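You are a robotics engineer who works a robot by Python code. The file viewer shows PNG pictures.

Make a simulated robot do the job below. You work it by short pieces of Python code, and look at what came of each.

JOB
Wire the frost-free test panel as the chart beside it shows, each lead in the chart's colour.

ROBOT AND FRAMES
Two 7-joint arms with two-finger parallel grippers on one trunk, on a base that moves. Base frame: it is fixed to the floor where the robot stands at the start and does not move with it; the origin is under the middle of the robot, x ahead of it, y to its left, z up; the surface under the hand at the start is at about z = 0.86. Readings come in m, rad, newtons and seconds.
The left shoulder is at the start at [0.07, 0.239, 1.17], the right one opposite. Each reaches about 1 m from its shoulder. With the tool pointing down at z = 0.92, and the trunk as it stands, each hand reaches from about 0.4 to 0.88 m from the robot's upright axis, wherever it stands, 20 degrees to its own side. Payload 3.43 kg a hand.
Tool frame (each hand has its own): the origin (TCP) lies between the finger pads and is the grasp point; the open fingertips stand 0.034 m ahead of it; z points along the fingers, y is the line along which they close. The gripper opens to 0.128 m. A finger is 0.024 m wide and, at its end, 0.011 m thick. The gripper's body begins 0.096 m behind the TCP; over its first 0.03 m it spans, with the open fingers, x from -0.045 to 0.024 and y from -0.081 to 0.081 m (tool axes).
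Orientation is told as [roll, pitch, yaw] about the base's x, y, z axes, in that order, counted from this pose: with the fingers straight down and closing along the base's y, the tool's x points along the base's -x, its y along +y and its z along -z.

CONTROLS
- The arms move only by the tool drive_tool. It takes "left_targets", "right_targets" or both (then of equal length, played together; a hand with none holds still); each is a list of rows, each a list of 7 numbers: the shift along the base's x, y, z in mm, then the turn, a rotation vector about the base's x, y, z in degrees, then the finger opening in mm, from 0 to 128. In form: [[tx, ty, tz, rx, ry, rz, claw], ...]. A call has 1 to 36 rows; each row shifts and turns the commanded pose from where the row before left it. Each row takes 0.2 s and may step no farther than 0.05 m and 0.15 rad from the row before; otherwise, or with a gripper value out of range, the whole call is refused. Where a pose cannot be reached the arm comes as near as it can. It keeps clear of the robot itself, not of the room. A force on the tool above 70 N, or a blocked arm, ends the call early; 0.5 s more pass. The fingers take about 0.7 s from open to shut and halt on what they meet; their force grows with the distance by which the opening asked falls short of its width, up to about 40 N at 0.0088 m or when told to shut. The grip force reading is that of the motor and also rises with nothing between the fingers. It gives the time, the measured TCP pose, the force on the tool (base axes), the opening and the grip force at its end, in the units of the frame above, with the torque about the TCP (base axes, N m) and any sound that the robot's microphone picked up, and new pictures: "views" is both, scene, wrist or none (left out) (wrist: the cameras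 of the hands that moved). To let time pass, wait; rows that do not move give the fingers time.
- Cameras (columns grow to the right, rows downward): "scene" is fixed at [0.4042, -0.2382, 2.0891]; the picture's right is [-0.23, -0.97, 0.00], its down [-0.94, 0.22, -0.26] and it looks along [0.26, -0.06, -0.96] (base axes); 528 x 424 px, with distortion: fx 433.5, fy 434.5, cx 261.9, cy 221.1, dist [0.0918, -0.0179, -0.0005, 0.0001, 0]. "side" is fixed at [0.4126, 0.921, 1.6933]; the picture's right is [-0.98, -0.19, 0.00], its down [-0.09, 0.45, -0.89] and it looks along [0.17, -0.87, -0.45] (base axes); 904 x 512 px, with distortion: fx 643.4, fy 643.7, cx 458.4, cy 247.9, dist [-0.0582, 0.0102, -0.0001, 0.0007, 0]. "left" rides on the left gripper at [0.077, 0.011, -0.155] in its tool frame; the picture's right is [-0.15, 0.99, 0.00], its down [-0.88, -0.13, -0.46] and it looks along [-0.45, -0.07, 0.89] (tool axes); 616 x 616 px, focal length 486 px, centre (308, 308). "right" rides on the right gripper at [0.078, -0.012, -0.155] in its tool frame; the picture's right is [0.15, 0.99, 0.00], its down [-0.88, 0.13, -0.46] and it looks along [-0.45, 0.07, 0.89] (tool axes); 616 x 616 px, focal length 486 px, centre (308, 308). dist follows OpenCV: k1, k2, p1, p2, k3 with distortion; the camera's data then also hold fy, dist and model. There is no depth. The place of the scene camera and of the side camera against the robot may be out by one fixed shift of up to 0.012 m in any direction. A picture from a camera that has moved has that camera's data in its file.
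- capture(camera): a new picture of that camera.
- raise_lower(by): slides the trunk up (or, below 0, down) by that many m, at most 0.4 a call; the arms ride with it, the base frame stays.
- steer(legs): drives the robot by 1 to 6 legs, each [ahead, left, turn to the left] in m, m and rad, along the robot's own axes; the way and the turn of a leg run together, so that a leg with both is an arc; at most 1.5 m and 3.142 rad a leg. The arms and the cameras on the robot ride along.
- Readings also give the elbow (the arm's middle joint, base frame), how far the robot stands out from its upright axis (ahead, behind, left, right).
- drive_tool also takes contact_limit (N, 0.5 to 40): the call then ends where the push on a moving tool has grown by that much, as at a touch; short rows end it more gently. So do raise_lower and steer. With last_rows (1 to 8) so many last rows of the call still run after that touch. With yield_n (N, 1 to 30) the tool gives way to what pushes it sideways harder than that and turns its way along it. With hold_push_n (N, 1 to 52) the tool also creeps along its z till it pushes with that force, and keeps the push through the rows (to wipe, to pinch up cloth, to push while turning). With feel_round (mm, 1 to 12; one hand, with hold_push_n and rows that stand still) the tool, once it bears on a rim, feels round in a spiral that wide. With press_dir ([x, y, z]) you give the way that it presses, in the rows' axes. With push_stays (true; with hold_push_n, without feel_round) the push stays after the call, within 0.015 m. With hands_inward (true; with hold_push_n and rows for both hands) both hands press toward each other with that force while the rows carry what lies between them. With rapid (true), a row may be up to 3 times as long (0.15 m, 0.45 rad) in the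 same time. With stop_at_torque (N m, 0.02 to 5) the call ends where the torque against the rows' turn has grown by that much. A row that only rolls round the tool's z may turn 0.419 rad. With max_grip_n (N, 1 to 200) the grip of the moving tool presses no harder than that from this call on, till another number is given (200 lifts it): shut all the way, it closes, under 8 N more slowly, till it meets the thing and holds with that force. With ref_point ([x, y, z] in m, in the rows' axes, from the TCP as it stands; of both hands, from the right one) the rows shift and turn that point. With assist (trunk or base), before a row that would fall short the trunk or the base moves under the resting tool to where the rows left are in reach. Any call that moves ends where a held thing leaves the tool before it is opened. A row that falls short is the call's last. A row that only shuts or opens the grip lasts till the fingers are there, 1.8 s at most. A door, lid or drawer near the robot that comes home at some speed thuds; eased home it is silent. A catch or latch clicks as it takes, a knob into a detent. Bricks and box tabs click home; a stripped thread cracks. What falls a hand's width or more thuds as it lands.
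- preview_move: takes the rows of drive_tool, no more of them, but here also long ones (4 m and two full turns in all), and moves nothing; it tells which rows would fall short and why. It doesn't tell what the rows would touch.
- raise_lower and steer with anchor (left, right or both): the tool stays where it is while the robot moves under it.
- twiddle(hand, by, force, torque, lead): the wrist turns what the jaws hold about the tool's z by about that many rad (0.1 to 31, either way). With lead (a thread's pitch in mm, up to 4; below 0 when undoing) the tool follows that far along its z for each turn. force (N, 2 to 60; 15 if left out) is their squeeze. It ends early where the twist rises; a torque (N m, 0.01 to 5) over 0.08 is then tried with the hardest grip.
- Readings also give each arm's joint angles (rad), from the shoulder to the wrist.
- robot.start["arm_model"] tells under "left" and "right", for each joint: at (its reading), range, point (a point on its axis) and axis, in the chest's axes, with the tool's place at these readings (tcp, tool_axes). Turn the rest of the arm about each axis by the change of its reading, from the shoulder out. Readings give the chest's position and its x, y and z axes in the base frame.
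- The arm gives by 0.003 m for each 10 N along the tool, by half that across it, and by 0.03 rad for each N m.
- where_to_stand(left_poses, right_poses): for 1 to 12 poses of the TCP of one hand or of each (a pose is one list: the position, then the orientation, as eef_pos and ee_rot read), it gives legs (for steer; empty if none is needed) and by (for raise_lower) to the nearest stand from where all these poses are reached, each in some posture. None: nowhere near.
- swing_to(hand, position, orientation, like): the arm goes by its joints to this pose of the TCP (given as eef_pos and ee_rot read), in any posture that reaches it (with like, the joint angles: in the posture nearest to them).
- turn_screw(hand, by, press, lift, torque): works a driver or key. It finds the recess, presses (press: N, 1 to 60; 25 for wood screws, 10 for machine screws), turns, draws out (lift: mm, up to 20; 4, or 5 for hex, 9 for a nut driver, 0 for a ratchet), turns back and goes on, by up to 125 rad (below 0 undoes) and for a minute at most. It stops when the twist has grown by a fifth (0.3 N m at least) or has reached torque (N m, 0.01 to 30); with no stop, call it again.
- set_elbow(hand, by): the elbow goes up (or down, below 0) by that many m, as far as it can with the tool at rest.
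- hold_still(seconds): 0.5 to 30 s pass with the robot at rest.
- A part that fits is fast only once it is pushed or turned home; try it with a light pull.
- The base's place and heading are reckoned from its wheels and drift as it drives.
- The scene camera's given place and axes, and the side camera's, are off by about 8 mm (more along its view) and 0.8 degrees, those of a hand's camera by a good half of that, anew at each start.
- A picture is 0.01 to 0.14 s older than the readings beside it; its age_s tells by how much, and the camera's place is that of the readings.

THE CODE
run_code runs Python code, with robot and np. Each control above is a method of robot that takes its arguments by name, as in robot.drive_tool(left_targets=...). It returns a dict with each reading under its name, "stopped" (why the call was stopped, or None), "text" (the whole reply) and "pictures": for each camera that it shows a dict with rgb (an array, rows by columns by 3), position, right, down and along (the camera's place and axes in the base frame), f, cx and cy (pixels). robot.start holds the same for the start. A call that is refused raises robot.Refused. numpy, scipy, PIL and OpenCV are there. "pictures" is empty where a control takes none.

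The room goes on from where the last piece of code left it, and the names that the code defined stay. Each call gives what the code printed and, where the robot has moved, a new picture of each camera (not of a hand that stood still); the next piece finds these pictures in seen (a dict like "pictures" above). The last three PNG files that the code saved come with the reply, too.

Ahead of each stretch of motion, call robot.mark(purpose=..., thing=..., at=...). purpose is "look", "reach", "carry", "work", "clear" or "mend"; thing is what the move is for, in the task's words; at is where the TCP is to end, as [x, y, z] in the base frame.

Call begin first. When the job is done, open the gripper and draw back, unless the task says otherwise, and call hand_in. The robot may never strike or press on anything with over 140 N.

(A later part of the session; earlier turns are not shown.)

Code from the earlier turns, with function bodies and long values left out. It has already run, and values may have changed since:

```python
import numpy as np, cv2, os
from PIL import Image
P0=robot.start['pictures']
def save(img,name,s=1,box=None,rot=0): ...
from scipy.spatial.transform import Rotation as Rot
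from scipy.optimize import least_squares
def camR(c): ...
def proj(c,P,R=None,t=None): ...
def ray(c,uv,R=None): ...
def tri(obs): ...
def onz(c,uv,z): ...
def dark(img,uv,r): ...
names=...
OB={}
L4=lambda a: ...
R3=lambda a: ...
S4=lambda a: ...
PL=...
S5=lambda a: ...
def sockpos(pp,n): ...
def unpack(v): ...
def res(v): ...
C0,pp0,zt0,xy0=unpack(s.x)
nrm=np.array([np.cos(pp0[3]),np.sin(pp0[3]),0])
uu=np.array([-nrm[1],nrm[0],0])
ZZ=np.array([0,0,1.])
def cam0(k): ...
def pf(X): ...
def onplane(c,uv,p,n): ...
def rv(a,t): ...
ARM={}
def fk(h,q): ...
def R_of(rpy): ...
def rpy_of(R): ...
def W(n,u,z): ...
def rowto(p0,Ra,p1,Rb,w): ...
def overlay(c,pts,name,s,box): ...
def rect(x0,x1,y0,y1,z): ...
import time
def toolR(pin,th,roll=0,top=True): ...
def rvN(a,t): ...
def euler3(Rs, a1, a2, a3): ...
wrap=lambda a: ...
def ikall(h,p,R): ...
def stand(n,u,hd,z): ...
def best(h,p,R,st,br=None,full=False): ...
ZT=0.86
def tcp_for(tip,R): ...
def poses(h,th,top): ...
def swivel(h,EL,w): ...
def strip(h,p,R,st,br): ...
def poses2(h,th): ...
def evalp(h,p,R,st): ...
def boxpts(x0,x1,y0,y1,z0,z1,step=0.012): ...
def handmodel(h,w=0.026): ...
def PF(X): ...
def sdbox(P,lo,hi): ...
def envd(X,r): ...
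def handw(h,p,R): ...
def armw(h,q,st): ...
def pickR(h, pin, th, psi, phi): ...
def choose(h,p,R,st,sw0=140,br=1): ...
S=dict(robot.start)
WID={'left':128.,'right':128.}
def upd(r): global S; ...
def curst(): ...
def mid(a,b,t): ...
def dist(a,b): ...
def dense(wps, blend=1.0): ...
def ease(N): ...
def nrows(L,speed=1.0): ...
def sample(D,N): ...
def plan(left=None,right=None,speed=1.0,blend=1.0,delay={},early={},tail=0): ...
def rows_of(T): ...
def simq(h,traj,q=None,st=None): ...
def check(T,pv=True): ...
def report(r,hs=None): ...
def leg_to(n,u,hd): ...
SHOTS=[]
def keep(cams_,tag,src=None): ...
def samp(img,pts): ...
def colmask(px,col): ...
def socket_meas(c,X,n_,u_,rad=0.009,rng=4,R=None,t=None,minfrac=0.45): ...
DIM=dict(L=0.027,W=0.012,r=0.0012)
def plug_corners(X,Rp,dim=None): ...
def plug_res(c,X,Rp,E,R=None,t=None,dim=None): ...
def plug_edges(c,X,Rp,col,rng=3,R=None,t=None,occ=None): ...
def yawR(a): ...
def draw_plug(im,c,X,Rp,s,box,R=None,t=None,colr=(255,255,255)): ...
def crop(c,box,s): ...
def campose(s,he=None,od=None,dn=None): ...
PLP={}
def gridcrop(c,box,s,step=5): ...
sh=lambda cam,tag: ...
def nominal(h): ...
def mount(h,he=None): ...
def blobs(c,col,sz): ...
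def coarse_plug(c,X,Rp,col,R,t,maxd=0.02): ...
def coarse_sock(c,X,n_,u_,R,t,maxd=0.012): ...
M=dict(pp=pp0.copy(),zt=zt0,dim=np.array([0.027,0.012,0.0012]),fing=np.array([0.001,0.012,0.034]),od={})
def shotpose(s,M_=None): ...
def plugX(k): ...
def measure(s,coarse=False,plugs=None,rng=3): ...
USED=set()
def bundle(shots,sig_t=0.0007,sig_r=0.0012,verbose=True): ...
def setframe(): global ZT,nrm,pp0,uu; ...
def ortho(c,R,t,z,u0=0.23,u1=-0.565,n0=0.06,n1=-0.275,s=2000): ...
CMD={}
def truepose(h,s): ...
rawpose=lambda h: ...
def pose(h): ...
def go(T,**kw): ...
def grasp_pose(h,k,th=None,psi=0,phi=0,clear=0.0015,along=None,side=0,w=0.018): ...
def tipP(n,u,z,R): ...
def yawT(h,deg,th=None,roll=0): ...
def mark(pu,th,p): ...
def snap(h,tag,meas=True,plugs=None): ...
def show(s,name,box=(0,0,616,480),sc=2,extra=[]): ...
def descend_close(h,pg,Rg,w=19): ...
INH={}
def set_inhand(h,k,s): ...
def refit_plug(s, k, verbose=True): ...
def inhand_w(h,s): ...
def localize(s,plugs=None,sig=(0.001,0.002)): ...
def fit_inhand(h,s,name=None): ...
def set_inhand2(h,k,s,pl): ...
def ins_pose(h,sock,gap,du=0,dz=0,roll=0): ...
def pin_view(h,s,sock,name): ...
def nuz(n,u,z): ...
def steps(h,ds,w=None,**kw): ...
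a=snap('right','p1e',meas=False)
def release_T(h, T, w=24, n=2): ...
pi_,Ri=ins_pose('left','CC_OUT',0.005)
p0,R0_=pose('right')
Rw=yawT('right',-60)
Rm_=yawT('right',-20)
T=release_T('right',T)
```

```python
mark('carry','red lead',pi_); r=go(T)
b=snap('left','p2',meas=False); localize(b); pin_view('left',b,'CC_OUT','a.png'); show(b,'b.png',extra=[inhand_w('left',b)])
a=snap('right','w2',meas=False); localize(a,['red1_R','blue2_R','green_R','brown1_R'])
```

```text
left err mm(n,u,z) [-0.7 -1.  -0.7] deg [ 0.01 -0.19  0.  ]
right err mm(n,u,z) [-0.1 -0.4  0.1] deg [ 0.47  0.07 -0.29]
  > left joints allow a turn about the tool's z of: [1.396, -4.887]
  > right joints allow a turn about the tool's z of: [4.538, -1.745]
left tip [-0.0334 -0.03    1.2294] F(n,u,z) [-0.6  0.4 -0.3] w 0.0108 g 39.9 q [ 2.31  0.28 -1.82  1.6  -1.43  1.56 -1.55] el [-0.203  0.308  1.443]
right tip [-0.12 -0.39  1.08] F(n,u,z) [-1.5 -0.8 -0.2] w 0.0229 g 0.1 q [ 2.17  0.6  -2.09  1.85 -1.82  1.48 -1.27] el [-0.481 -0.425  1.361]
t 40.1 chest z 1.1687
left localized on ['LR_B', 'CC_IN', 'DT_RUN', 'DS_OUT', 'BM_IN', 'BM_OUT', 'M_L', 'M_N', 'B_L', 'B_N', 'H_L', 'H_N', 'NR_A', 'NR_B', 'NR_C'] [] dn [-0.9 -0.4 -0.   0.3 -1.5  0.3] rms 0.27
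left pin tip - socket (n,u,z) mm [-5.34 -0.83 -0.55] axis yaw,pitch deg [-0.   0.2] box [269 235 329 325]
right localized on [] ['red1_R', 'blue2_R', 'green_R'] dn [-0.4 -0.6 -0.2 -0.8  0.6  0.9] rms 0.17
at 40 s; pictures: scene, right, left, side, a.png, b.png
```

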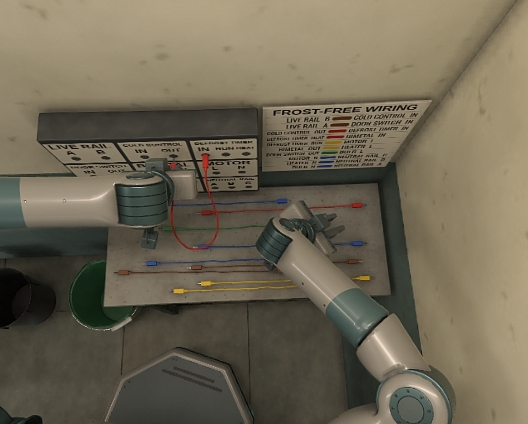

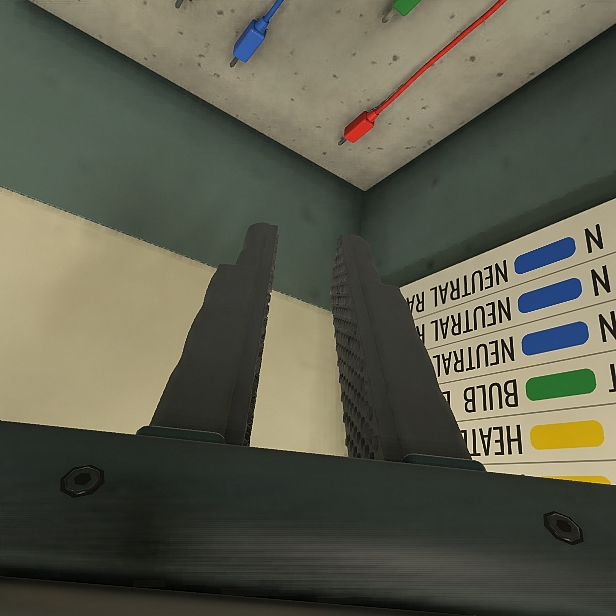

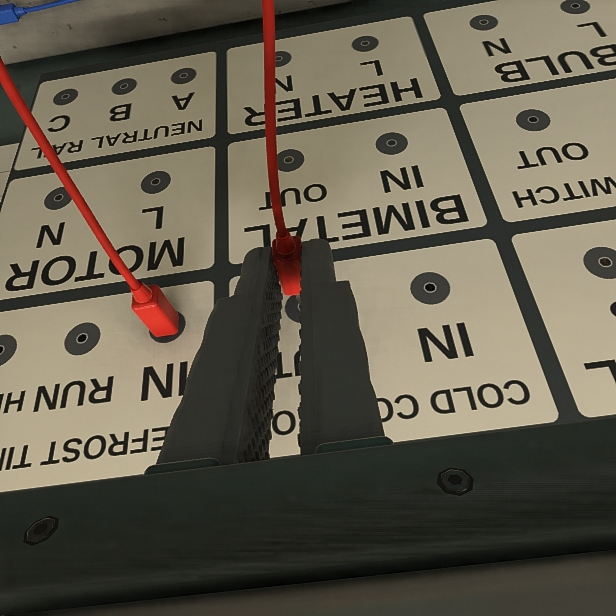

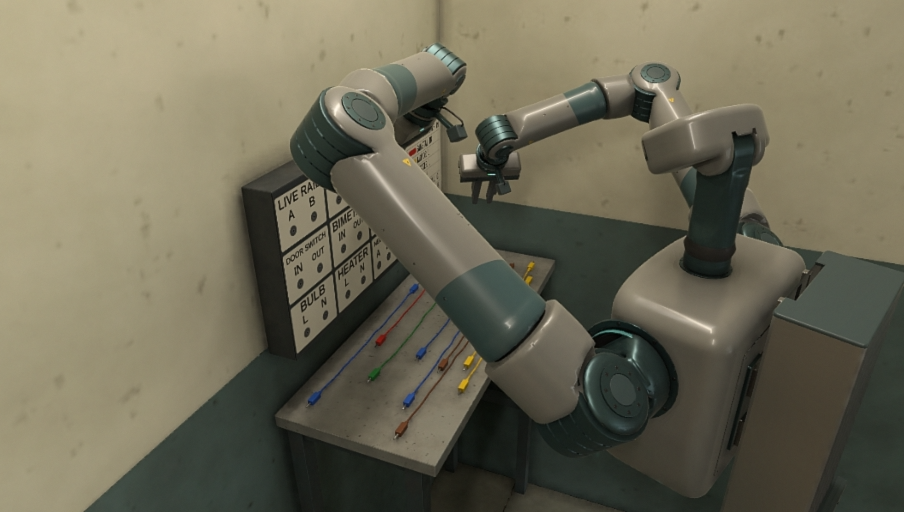

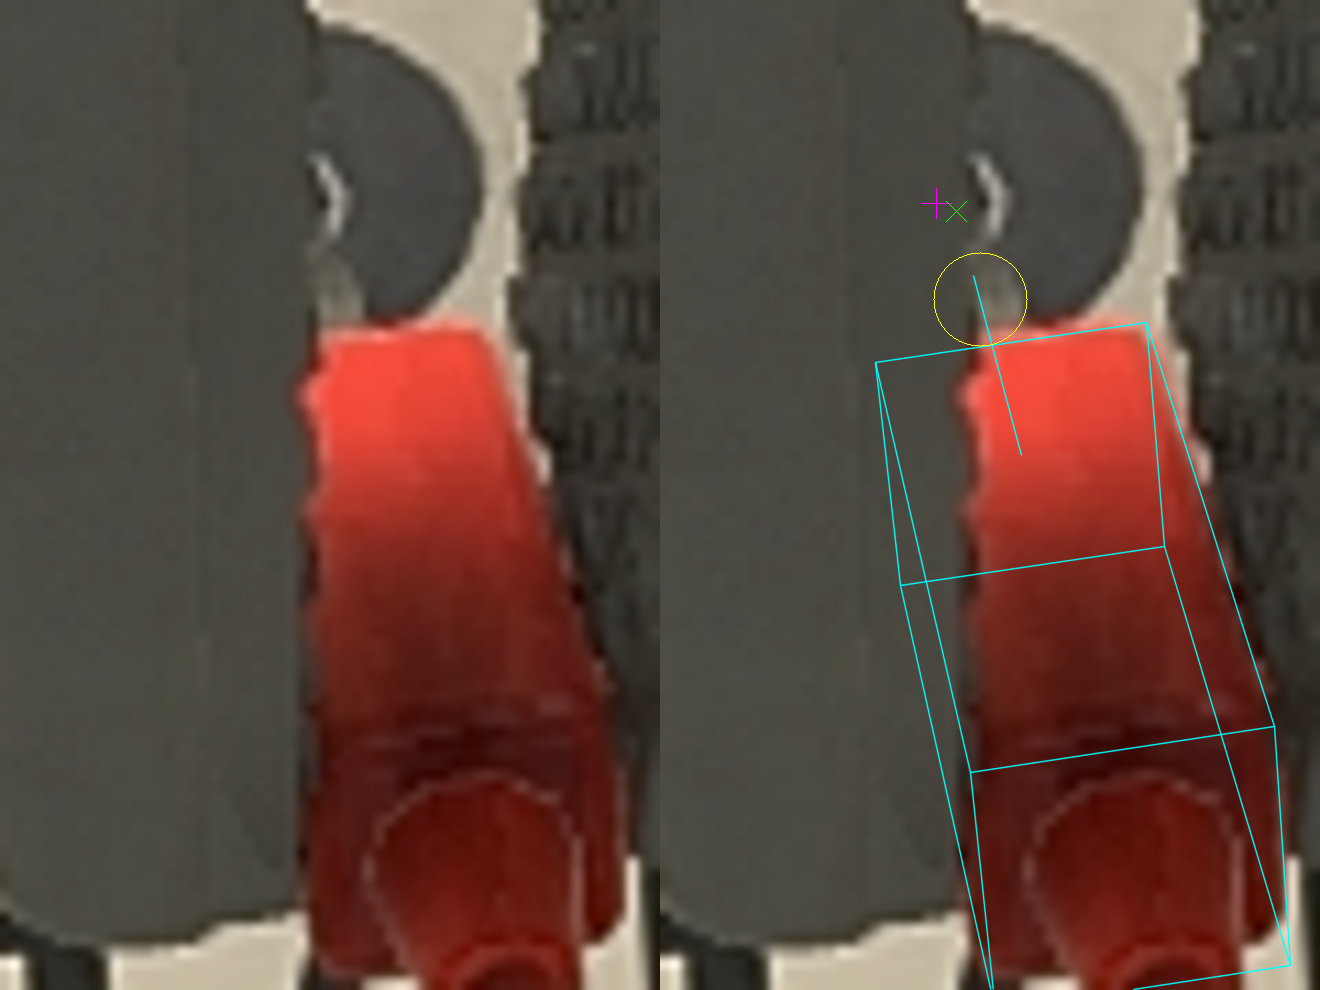

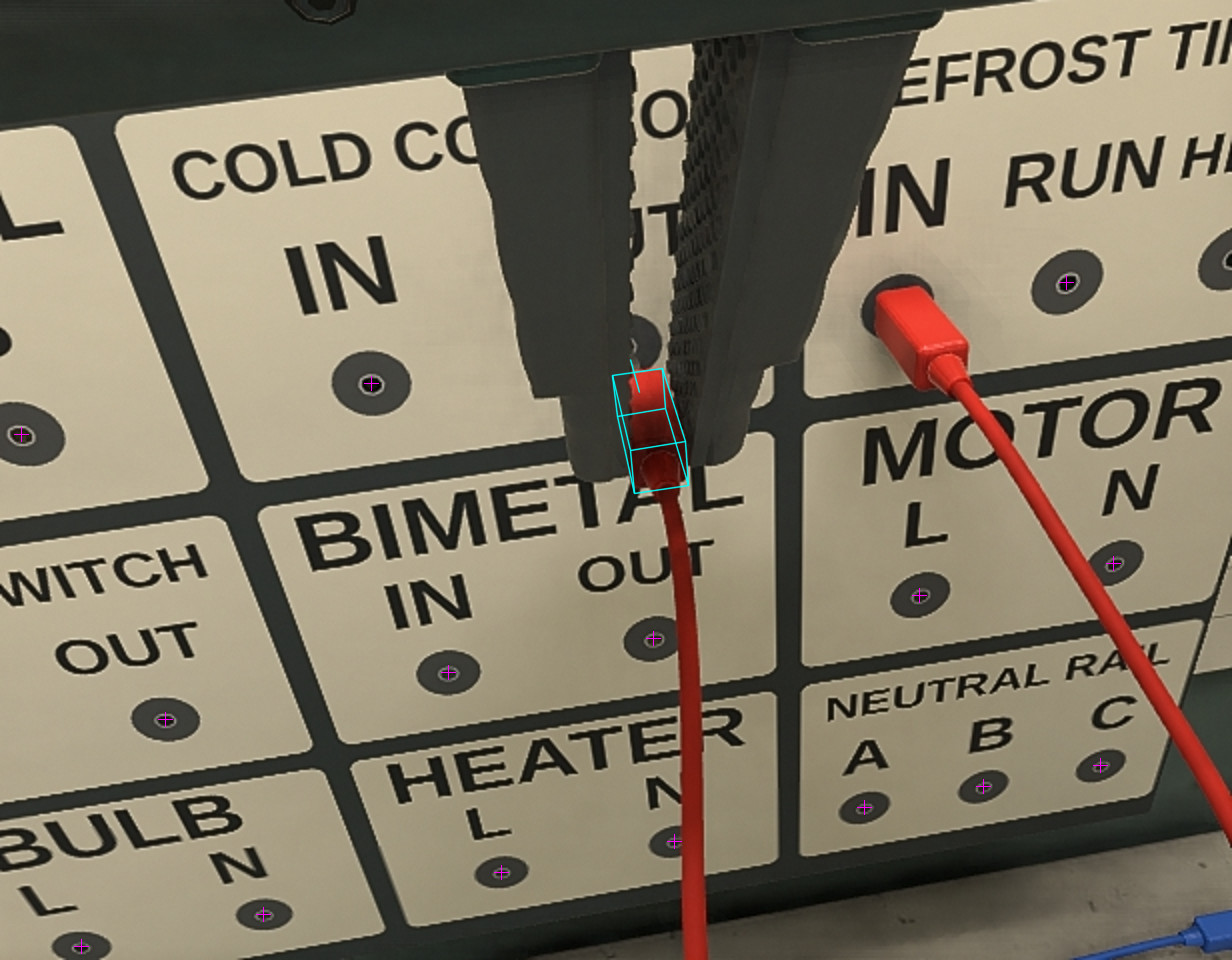

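```python
CMD['left']=truepose('left',b); CMD['right']=truepose('right',a)
def pin_off(h,s,sock):
    I=INH[h];p,Rt=truepose(h,s); d=p+Rt@(I['X']+I['R'][:,0]*(DIM['L']/2+DIM['pin']))-sockpos(M['pp'],sock); return np.array([d@nrm,d@uu,d[2]])*1000
def press(h,s,sock,thing,du,dz,over=6.5,limit=19):
    d=pin_off(h,s,sock); CMD[h]=truepose(h,s); tot=-d[0]+13.6+over; n=int(np.ceil((tot-1.5)/3.0))
    mark('work',thing,CMD[h][0]+(13.6-d[0])/1000*nrm)
    r=steps(h,[(1.5,du,dz)]+[((tot-1.5)/n,0,0)]*n+[(0,0,0)]*2,contact_limit=limit)
    s2=snap(h,'in_'+sock,meas=False); localize(s2); print('depth',np.round(pin_off(h,s2,sock),2)); return r,s2
def pull(h,s,sock,by=None):
    F=np.dot(S[h+'_force'],nrm); by=by or (-F*0.44+2.6)
    r=steps(h,[(-by/2,0,0),(-by/2,0,0),(0,0,0),(0,0,0)])
    s2=snap(h,'pull_'+sock,meas=False); localize(s2); d=pin_off(h,s2,sock); print('depth after pull',np.round(d,2))
    p,R=truepose(h,s2); CMD[h]=(p-0.0015*nrm,R); return s2,d
r,s2=press('left',b,'CC_OUT','red lead',0.6,0.3)
if 'snap' in r['text']: s3,d=pull('left',s2,'CC_OUT')
pin_view('left',SHOTS[-1],'CC_OUT','a.png')
```

```text
left err mm(n,u,z) [-8.  -1.2  1.6] deg [ 0.43  1.   -0.09]
  > left joints allow a turn about the tool's z of: [1.396, -4.887]
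  > heard: snap
left tip [-0.0083 -0.0302  1.229 ] F(n,u,z) [-15.5   1.5  -1.3] w 0.0108 g 40.2 q [ 2.28  0.28 -1.82  1.53 -1.44  1.56 -1.62] el [-0.202  0.307  1.437]
t 42.5 chest z 1.1689
left localized on ['CC_IN', 'DT_RUN', 'DS_OUT', 'BM_IN', 'BM_OUT', 'M_L', 'M_N', 'H_L', 'H_N', 'NR_A', 'NR_B', 'NR_C'] [] dn [-0.8  0.8  0.5 -1.5  0.2 -0.4] rms 0.31
depth [12.62 -0.15  0.07]
left err mm(n,u,z) [1.8 0.5 0.6] deg [-0.04 -0.14  0.05]
  > left joints allow a turn about the tool's z of: [1.396, -4.887]
left tip [-0.0177 -0.0302  1.229 ] F(n,u,z) [ 3.7 -1.5  1.4] w 0.0108 g 39.8 q [ 2.31  0.28 -1.84  1.56 -1.44  1.54 -1.59] el [-0.202  0.308  1.443]
t 43.6 chest z 1.1683
left localized on ['CC_IN', 'DT_RUN', 'DS_OUT', 'BM_IN', 'BM_OUT', 'M_L', 'M_N', 'H_L', 'H_N', 'NR_A', 'NR_B', 'NR_C'] [] dn [-1.  -0.2  1.  -1.5  0.3  0.3] rms 0.32
depth after pull [12.6  -0.12  0.15]
left pin tip - socket (n,u,z) mm [12.6  -0.12  0.15] axis yaw,pitch deg [-0.1  0.4] box [269 235 329 325]
at 44 s; pictures: scene, left, side, a.png
```

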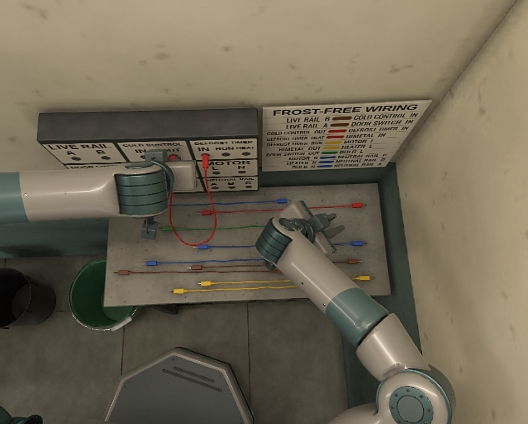

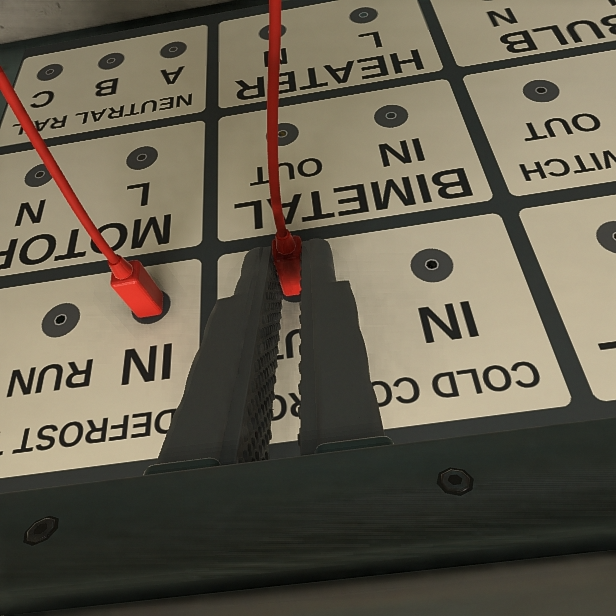

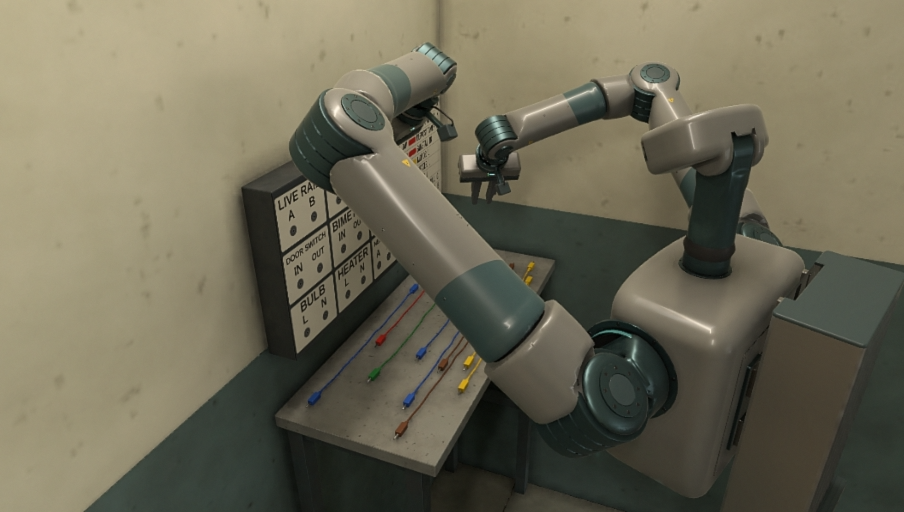

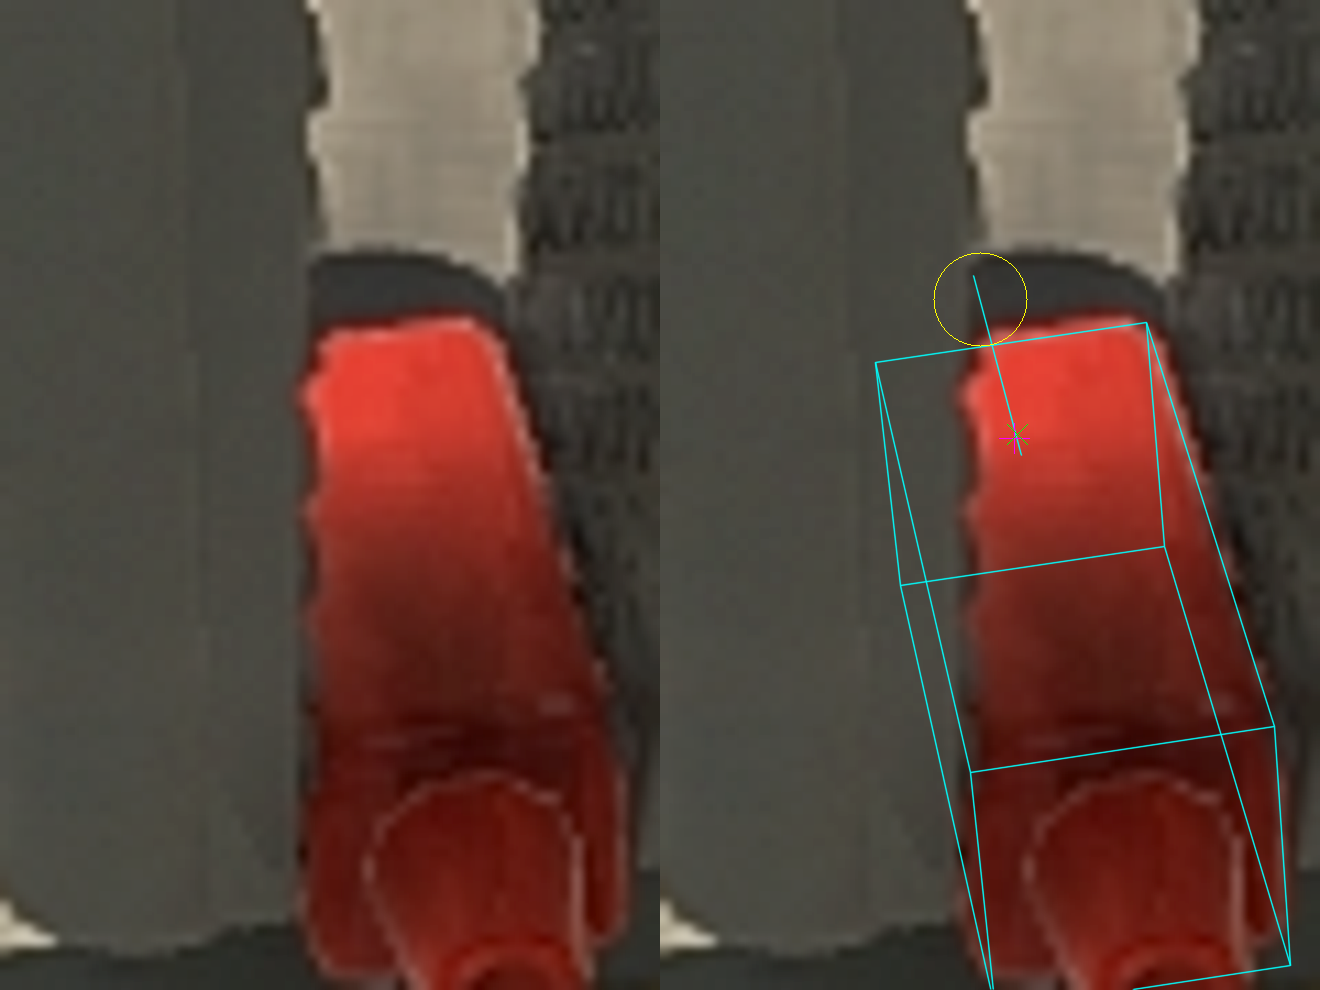

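```python
USED.add('CC_OUT')
from scipy.optimize import minimize
# fixed cameras against the panel and table, in the present frame
FIX={}
for k in('scene','side'):
    c=P0[k]; Pw=np.array([sockpos(M['pp'],n) for n in names]+[plugX(n)[0] for n in PLP if k in PL[n]]); uv=np.array([OB[n][k] for n in names]+[PL[n][k] for n in PLP if k in PL[n]])
    f=lambda v:(proj(c,Pw,camR(c)@Rot.from_rotvec(v[3:]).as_matrix().T,c['position']+v[:3])-uv).ravel()
    o=least_squares(f,np.zeros(6),x_scale=0.01); FIX[k]=(camR(c)@Rot.from_rotvec(o.x[3:]).as_matrix().T,c['position']+o.x[:3]); print(k,o.x,np.sqrt(np.mean(o.fun**2)))
NS=20
def rod(pa,ta,pb,tb,lg=0.15,L=0.411,x0=None,floor=None):
    # cable clamped at both plug rears; ta, tb point from each plug into the cable
    ds=L/NS; floor=ZT+0.002 if floor is None else floor
    if x0 is None:
        t=np.linspace(0,1,NS+1)[:,None]; k=0.24*np.sqrt(max(0.02,1-np.linalg.norm(pa-pb)/L))
        x0=(1-t)**3*pa+3*t*(1-t)**2*(pa+k*ta-0.03*ZZ)+3*t*t*(1-t)*(pb+k*tb-0.03*ZZ)+t**3*pb
    def E(v):
        X=np.vstack([pa,v.reshape(-1,3)*ds,pb]); d=np.diff(X,axis=0)/ds; D=np.vstack([ta,d,-tb]); b=np.diff(D,axis=0); wb=np.ones(len(b)); wb[[0,-1]]=2
        l=np.linalg.norm(d,axis=1); g=(ds/lg)**3; pen=np.minimum(X[:,2]-floor,0)/ds
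        e=.5*(wb*(b*b).sum(1)).sum()+.5*60*((l-1)**2).sum()+g*X[:,2].sum()/ds+.5*5*(pen**2).sum()
        gb=wb[:,None]*b; gd=gb[:-1]-gb[1:]+60*((l-1)/l)[:,None]*d; gx=gd[:-1]-gd[1:]; gx[:,2]+=g+5*pen[1:-1]
        return e,gx.ravel()
    o=minimize(E,(x0[1:-1]/ds).ravel(),jac=True,method='L-BFGS-B',options=dict(maxiter=3000,ftol=1e-14,gtol=1e-7))
    return np.vstack([pa,o.x.reshape(-1,3)*ds,pb])
def loop(a,b,lg,L=0.411):
    return rod(sockpos(M['pp'],a)-0.028*nrm,-nrm,sockpos(M['pp'],b)-0.028*nrm,-nrm,lg,L)
def drawline(im,c,X,R,t,s,box,col):
    k=(X-t)@R[2]>0.03; cv2.polylines(im,[np.round((proj(c,X[k],R,t)-box[:2])*s).astype(np.int32)],False,col,1,cv2.LINE_AA)
box=np.array([130,130,280,280]); im=crop(seen['scene'],box,5).copy(); s=SHOTS[-1]; b2=np.array([0,0,400,400]); im2=crop(s['c'],b2,1.875).copy()
for lg,col in[(0.09,(0,255,0)),(0.11,(0,255,255)),(0.13,(255,255,0)),(0.16,(255,0,255))]:
    X=loop('CC_OUT','DT_IN',lg); print(lg,PF(X)[NS//2],PF(X)[:,1].min(),PF(X)[:,1].max())
    drawline(im,seen['scene'],X,*FIX['scene'],5,box,col); drawline(im2,s['c'],X,*shotpose(s),1.875,b2,col)
Image.fromarray(np.hstack([im,im2])).save('a.png')
```

```text
scene [ 0.0079  0.002  -0.0135 -0.0064 -0.0064 -0.0052] 0.1293342895150027
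side [ 0.0016  0.0029 -0.0133  0.0044 -0.0044  0.0041] 0.2152926859118976
0.09 [-0.139  -0.0636  1.0992] -0.11498381044011201 -0.012133150381210215
0.11 [-0.169  -0.0636  1.1291] -0.11584668835132421 -0.011270424963647066
0.13 [-0.1866 -0.0636  1.1568] -0.11615499415635012 -0.010961778164335408
0.16 [-0.1976 -0.0636  1.1853] -0.11629967659884287 -0.01081666693207018
at 44 s; pictures: a.png
```

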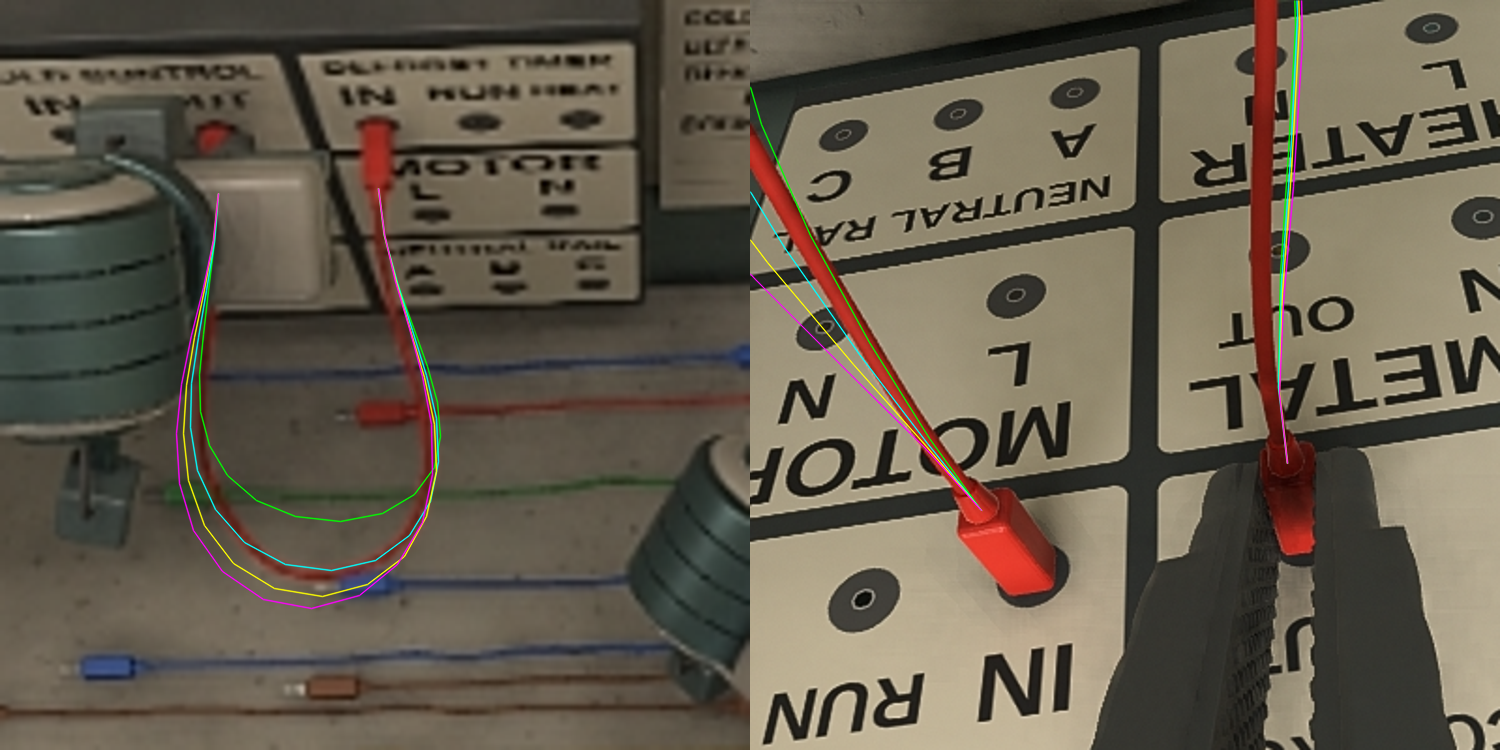

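```python
LG=0.113
CON={'a':('B_N','NR_A'),'b':('H_N','NR_B'),'c':('M_N','NR_C'),'d':('H_L','BM_OUT'),'e':('B_L','DS_OUT'),'f':('M_L','DT_RUN'),'g':('BM_IN','DT_HEAT'),'h':('DS_IN','LR_A'),'i':('LR_B','CC_IN'),'j':('CC_OUT','DT_IN')}
def fine(X,k=3): t=np.linspace(0,len(X)-1,(len(X)-1)*k+1); return np.stack([np.interp(t,np.arange(len(X)),X[:,i]) for i in range(3)],1)
LOOP={k:fine(np.vstack([sockpos(M['pp'],a),loop(a,b,LG),sockpos(M['pp'],b)])) for k,(a,b) in CON.items()}
for k,X in LOOP.items(): P=PF(X); print(k,'n',round(P[:,0].min(),3),'u',np.round([P[:,1].min(),P[:,1].max()],3),'z',np.round([P[:,2].min(),P[:,2].max()],3),'tip',np.round(P[P[:,0].argmin()],3))
def sdcap(P,a,b,r): a=np.array(a,float);b=np.array(b,float); t=np.clip((P-a)@(b-a)/((b-a)@(b-a)),0,1); return np.linalg.norm(P-a-t[:,None]*(b-a),axis=1)-r
def sd_hand(h,p,R,X,w=0.022,q=None,st=None):
    P=(X-p)@R; y=0.018 if h=='left' else -0.012
    D=dict(fing=sdbox(P,(-.012,-w/2-.014,-.096),(.012,w/2+.014,.034)),body=sdbox(P,(-.025,-.06,-.15),(.025,.06,-.096)),box=sdbox(P,(-.045,-.018,-.147),(-.02,.018,-.1)),
      cam=np.minimum(sdbox(P,(.06,y-.016,-.19),(.1,y+.016,-.15)),sdcap(P,(.03,0,-.2),(.08,y,-.19),.008)),wrist=np.minimum(sdcap(P,(0,0,-.17),(0,0,-.22),.036),sdcap(P,(0,0,-.235),(0,0,-.237),.05)))
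    if q is not None:
        o,Rb=st or curst(); pts=fk(h,q)[2]@Rb.T+o; D['arm']=np.minimum(sdcap(X,pts[5],pts[3],.04),sdcap(X,pts[3],pts[1],.055))
    return D
def conflicts(h,p,R,keys,w=0.022,sw=135,thr=0.008):
    try: q,m=choose(h,p,R,curst(),sw)
    except TypeError: return 'unreach'
    o=[]
    for k in keys:
        D=sd_hand(h,p,R,LOOP[k],w,q); b=min(D,key=lambda a:D[a].min())
        if D[b].min()<thr: o.append('%s:%s%d'%(k,b,D[b].min()*1000))
    return ' '.join(o)
for k in PLP:
    h='left' if k[-1]=='L' else 'right'; sv=PLP[k].copy()
    if pf(np.r_[sv[:2],0])[0]>-0.05: PLP[k]=np.r_[W(-0.075,pf(np.r_[sv[:2],0])[1],0)[:2],sv[2]]
    print(k.ljust(9),conflicts(h,*grasp_pose(h,k),CON)); PLP[k]=sv
print()
for c_,(sl,sr) in CON.items():
    if c_=='j': continue
    for h,so in(('left',sl),('right',sr)):
        o=[]
        for roll in(-45,0,45):
            p,R=ins_pose(h,so,-0.0135,roll=roll); o.append('%d[%s]'%(roll,conflicts(h,p,R,[k for k in CON if k!=c_],0.012,125)))
        print(c_,h,so.ljust(8),' '.join(o))
print('roll +45 moves the wrist to u',(ins_pose('right','M_L',0,roll=45)[1][:,2]*-1)@uu)
```

```text
a n -0.158 u [-0.097  0.11 ] z [0.954 1.026] tip [-0.158  0.007  0.954]
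b n -0.171 u [-0.148 -0.022] z [0.938 1.026] tip [-0.171 -0.085  0.938]
c n -0.195 u [-0.184 -0.163] z [0.99  1.126] tip [-0.195 -0.166  1.041]
d n -0.186 u [-0.049  0.031] z [0.989 1.126] tip [-0.186 -0.033  1.026]
e n -0.186 u [0.091 0.171] z [0.989 1.126] tip [-0.186  0.107  1.026]
f n -0.193 u [-0.155 -0.109] z [1.089 1.226] tip [-0.193 -0.147  1.137]
g n -0.154 u [-0.183  0.03 ] z [1.103 1.226] tip [-0.154 -0.098  1.119]
h n -0.196 u [0.17 0.17] z [1.09  1.226] tip [-0.196  0.17   1.143]
i n -0.172 u [0.015 0.126] z [1.135 1.226] tip [-0.172  0.07   1.135]
j n -0.172 u [-0.116 -0.011] z [1.134 1.226] tip [-0.172 -0.064  1.134]
blue1_L   a:body-13 b:cam-10 d:wrist-2 e:arm-2 g:wrist-28 h:arm-37 i:arm-27
blue1_R   a:cam-5 b:wrist-25 c:arm-16 f:arm-27 g:arm-18
red1_L    a:box0 b:body-20 c:arm-31 f:arm-6 g:arm1 i:arm-6 j:arm-20
red1_R    
green_L   b:body-18 d:arm-30 f:wrist-22 g:arm0 h:arm-1 i:arm-11 j:arm3
green_R   c:cam5
blue2_L   a:box1 b:body-12 c:arm-36 f:arm0 g:arm-24 i:arm2 j:arm-22
blue2_R   
blue3_L   a:fing-11 b:body5 d:wrist-33 g:wrist-32 i:arm-35 j:arm-14
blue3_R   b:cam5 c:wrist-32 f:wrist-3
brown1_L  a:body3 b:fing-10 c:wrist-36 f:arm-31 g:arm-11 j:arm-24
brown1_R  
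brown2_L  a:body-4 d:cam7 e:box-10 h:arm-13 i:arm-32
brown2_R  b:body4 c:body-13 d:wrist5 f:arm-4
yel1_L    c:wrist-9 f:arm-13
yel1_R    
yel2_L    f:wrist5
yel2_R    

a left B_N      -45[h:fing-3] 0[e:fing-8 i:wrist-13] 45[d:body-1 g:body-22 i:cam0 j:wrist-21]
a right NR_A     -45[d:body-3 g:body-23 i:wrist-32 j:wrist1] 0[d:body7 f:fing-7 g:body-8 j:wrist-9] 45[c:body-15 g:body-3]
b left H_N      -45[e:body-12 h:arm-31 i:wrist-27] 0[d:fing-8 i:body0 j:wrist-11] 45[c:body-5 f:arm-30 g:wrist-24 j:cam2]
b right NR_B     -45[d:body-22 g:body-7 i:wrist-6 j:wrist-30] 0[c:body-1 f:wrist-21 g:body-8 j:wrist-4] 45[c:body6]
c left M_N      -45[j:fing-4] 0[f:fing5 g:fing-9] 45[unreach]
c right NR_C     -45[d:body-3 f:body-6 g:wrist-5 j:wrist-15] 0[f:wrist-7 g:body-8 j:body7] 45[]
d left H_L      -45[e:body-6 h:wrist-24 i:wrist2] 0[g:fing-8 i:wrist-13 j:body0] 45[f:wrist-29 g:wrist-9 j:wrist-33]
d right BM_OUT   -45[i:fing-1] 0[j:fing-10] 45[f:body-9 g:body-5 j:body-10]
e left B_L      -45[] 0[h:wrist-35 i:body0] 45[g:body1 i:wrist-27 j:wrist-14]
e right DS_OUT   -45[h:body-12] 0[h:body0 i:fing-10] 45[i:body-15 j:body-17]
f left M_L      -45[i:body-20 j:body-11] 0[j:fing-10] 45[g:fing-7]
f right DT_RUN   -45[] 0[] 45[]
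g left BM_IN    -45[h:body-2 i:body-10] 0[i:fing-10] 45[j:body-12]
g right DT_HEAT  -45[] 0[] 45[]
h left DS_IN    -45[] 0[] 45[i:body-5]
h right LR_A     -45[] 0[] 45[]
i left LR_B     -45[] 0[] 45[]
i right CC_IN    -45[] 0[] 45[]
roll +45 moves the wrist to u -0.540165410634561
at 44 s; pictures: none, as the robot has not moved
```

```python
WIRED={'j':loop(*CON['j'],LG)}
WF=np.array([np.interp(np.linspace(0,NS,NS*3+1),np.arange(NS+1),np.eye(NS+1)[i]) for i in range(NS+1)]).T
def sdf_all(X,states):
    return np.min([v for h,p,R,w,q in states for v in sd_hand(h,p,R,X,w,q).values()]+[-(X-np.r_[pp0[:2],0])@nrm],axis=0)
def relax(X0,states,L=0.411):
    ds=L/NS; pa,pb=X0[0],X0[-1]; ta=tb=-nrm; g=(ds/LG)**3; X=X0
    for outer in range(5):
        F=WF@X; s=sdf_all(F,states); k=np.where(s<0.03)[0]
        N=np.stack([(sdf_all(F[k]+1e-4*e,states)-s[k])/1e-4 for e in np.eye(3)],1); c0=s[k]-0.002-(N*F[k]).sum(1); Wk=WF[k]; Xp=X.copy()
        def E(v):
            X=np.vstack([pa,v.reshape(-1,3)*ds,pb]); d=np.diff(X,axis=0)/ds; D=np.vstack([ta,d,-tb]); b=np.diff(D,axis=0); wb=np.ones(len(b)); wb[[0,-1]]=2
            l=np.linalg.norm(d,axis=1); pen=np.minimum((N*(Wk@X)).sum(1)+c0,0)/ds; dx=(X-Xp)/ds
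            e=.5*(wb*(b*b).sum(1)).sum()+30*((l-1)**2).sum()+g*X[:,2].sum()/ds+5*(pen**2).sum()+.5*0.004*(dx**2).sum()
            gb=wb[:,None]*b; gd=gb[:-1]-gb[1:]+60*((l-1)/l)[:,None]*d; gx=gd[:-1]-gd[1:]; gx[:,2]+=g; gx+=(10*Wk.T@(pen[:,None]*N)+0.004*dx)[1:-1]
            return e,gx.ravel()
        o=minimize(E,(X[1:-1]/ds).ravel(),jac=True,method='L-BFGS-B',options=dict(maxiter=150,ftol=1e-11)); X=np.vstack([pa,o.x.reshape(-1,3)*ds,pb])
        if np.abs(X-Xp).max()<0.0007: break
    return X
LSTATE={}
def simloops(T,commit=False,skip=(),sub=5):
    N=len(next(iter(T.values()))); tr={h:T.get(h,[pose(h)+(WID[h],)]*N) for h in ARM}; Q={h:(simq(h,tr[h]) if h in T else np.array([S[h+'_joint angles']]*N)) for h in ARM}; out={}
    ST=[]
    for i in range(N-1):
        for f in np.arange(1,sub+1)/sub:
            stt=[]
            for h in ARM: m=mid(tr[h][i],tr[h][i+1],f); stt.append((h,m[0],m[1],max(m[2],12)/1000,Q[h][i]+f*(Q[h][i+1]-Q[h][i])))
            ST.append((i+1,stt))
    for k,Xr in WIRED.items():
        if k in skip: continue
        X=LSTATE.get(k,Xr); mx=0;mn=9;log=[];last=None
        for i,stt in ST:
            F=(WF@X)[6:-6]; D={(h[0]+'.'+n):v.min() for h,p,R,w,q in stt for n,v in sd_hand(h,p,R,F,w,q).items()}; b=min(D,key=D.get); mn=min(mn,D[b])
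            if D[b]<0.003 or np.abs(X-Xr).max()>0.004:
                X=relax(X,stt); d=np.linalg.norm(X-Xr,axis=1).max(); mx=max(mx,d)
                if i!=last and D[b]<0.004: log.append('%d:%s/%d'%(i,b,d*1000)); last=i
        dd=X-Xr; j=np.linalg.norm(dd,axis=1).argmax(); out[k]=X
        if mx>0 or mn<0.03: print(' loop',k,'min gap %d mm, max push %d mm, end'%(mn*1000,mx*1000),np.round(np.array([nrm,uu,ZZ])@dd[j]*1000),' '.join(log))
    T['_loops']=out; o=T.pop('_loops'); global LNEXT; LNEXT=o
    if commit: LSTATE.update(o)
p0,R0_=pose('left'); Rw=yawT('left',72); Rm_=yawT('left',15)
pg,Rg=grasp_pose('right','green_R',psi=5,phi=2); WID['left']=24
T=plan(left=[(p0+nuz(-0.02,0.004,0.034),R0_,24),(tipP(-0.09,0.14,1.2,Rm_),Rm_,24),(tipP(-0.09,0.2,0.96,Rw),Rw,22)],right=[(pg+nuz(-0.01,0,0.07),Rg,22),(pg+0.02*ZZ,Rg,22)],blend=1.2,speed=0.85,tail=0)
T=release_T('left',T); check(T); t=time.time(); simloops(T); print(time.time()-t)
```

```text
left rows 18 {'h_panel': 25} jointmargin 0.34 (j3) qend [ 2.1   0.44 -2.23  1.98 -1.37  1.58 -0.21]
right rows 18 {'h_panel': 30, 'h_table': 46, 'a_panel': 35} jointmargin 0.40 (j3) qend [ 1.79  0.32 -2.17  1.42 -1.87  1.48 -0.87]
arm-arm min 127 mm at row 0; tips apart max 0.587
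preview: every row is in reach
 loop j min gap 26 mm, max push 0 mm, end [0. 0. 0.] 
0.5338938236236572
at 44 s; pictures: scene, side
```

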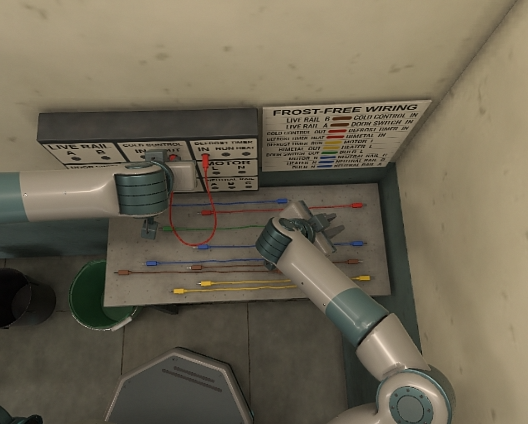

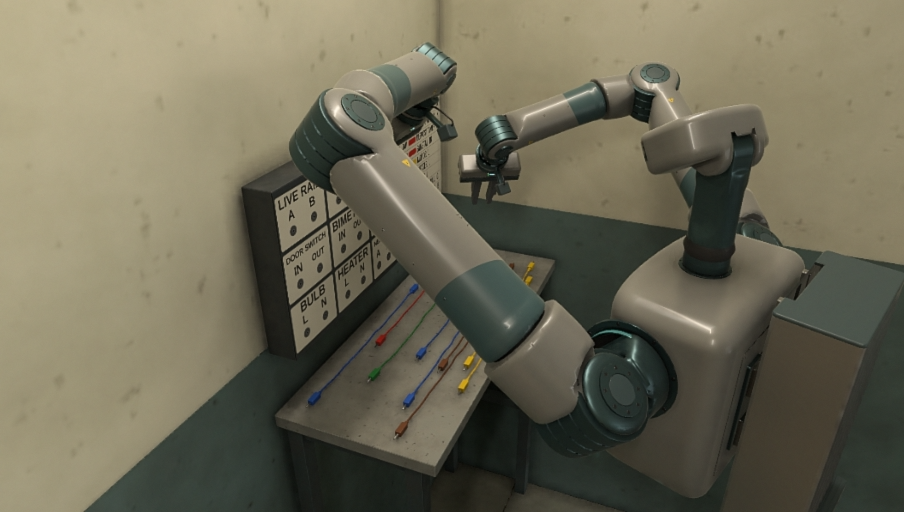

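```python
mark('reach','green lead',pg+0.02*ZZ); r=go(T)
def look_plug(h,k,refs,name='a.png'):
    s=snap(h,'h_'+k,meas=False); localize(s,refs); refit_plug(s,k); CMD[h]=truepose(h,s)
    if name: show(s,name,(108,60,508,380),2.5)
    return s
a=look_plug('right','green_R',['red1_R','blue2_R','brown1_R'])
```

```text
left err mm(n,u,z) [-2.5  1.5  0.1] deg [-0.28  0.27  0.23]
right err mm(n,u,z) [ 1.6 -1.6  1.5] deg [-0.13  0.04  0.08]
  > left joints allow a turn about the tool's z of: [2.793, -3.316]
  > right joints allow a turn about the tool's z of: [4.189, -2.094]
left tip [-0.09  0.2   0.96] F(n,u,z) [-0.4 -0.2  0. ] w 0.0226 g 0.1 q [ 2.1   0.44 -2.22  2.   -1.36  1.58 -0.19] el [-0.147  0.367  1.356]
right tip [-0.0617 -0.3864  0.8894] F(n,u,z) [ 0.   0.3 -1. ] w 0.0229 g 0.0 q [ 1.79  0.34 -2.16  1.44 -1.88  1.49 -0.87] el [-0.36  -0.362  1.242]
t 49.2 chest z 1.1689
right localized on [] ['blue2_R', 'brown1_R'] dn [ 0.7 -0.1  0.2 -0.7 -0.4  0.5] rms 0.50
green_R moved n,u mm [0.1 1.1] yaw -1.1 pts 61 rms 0.83 at [-0.0616 -0.3851]
at 49 s; pictures: scene, right, left, side, a.png
```

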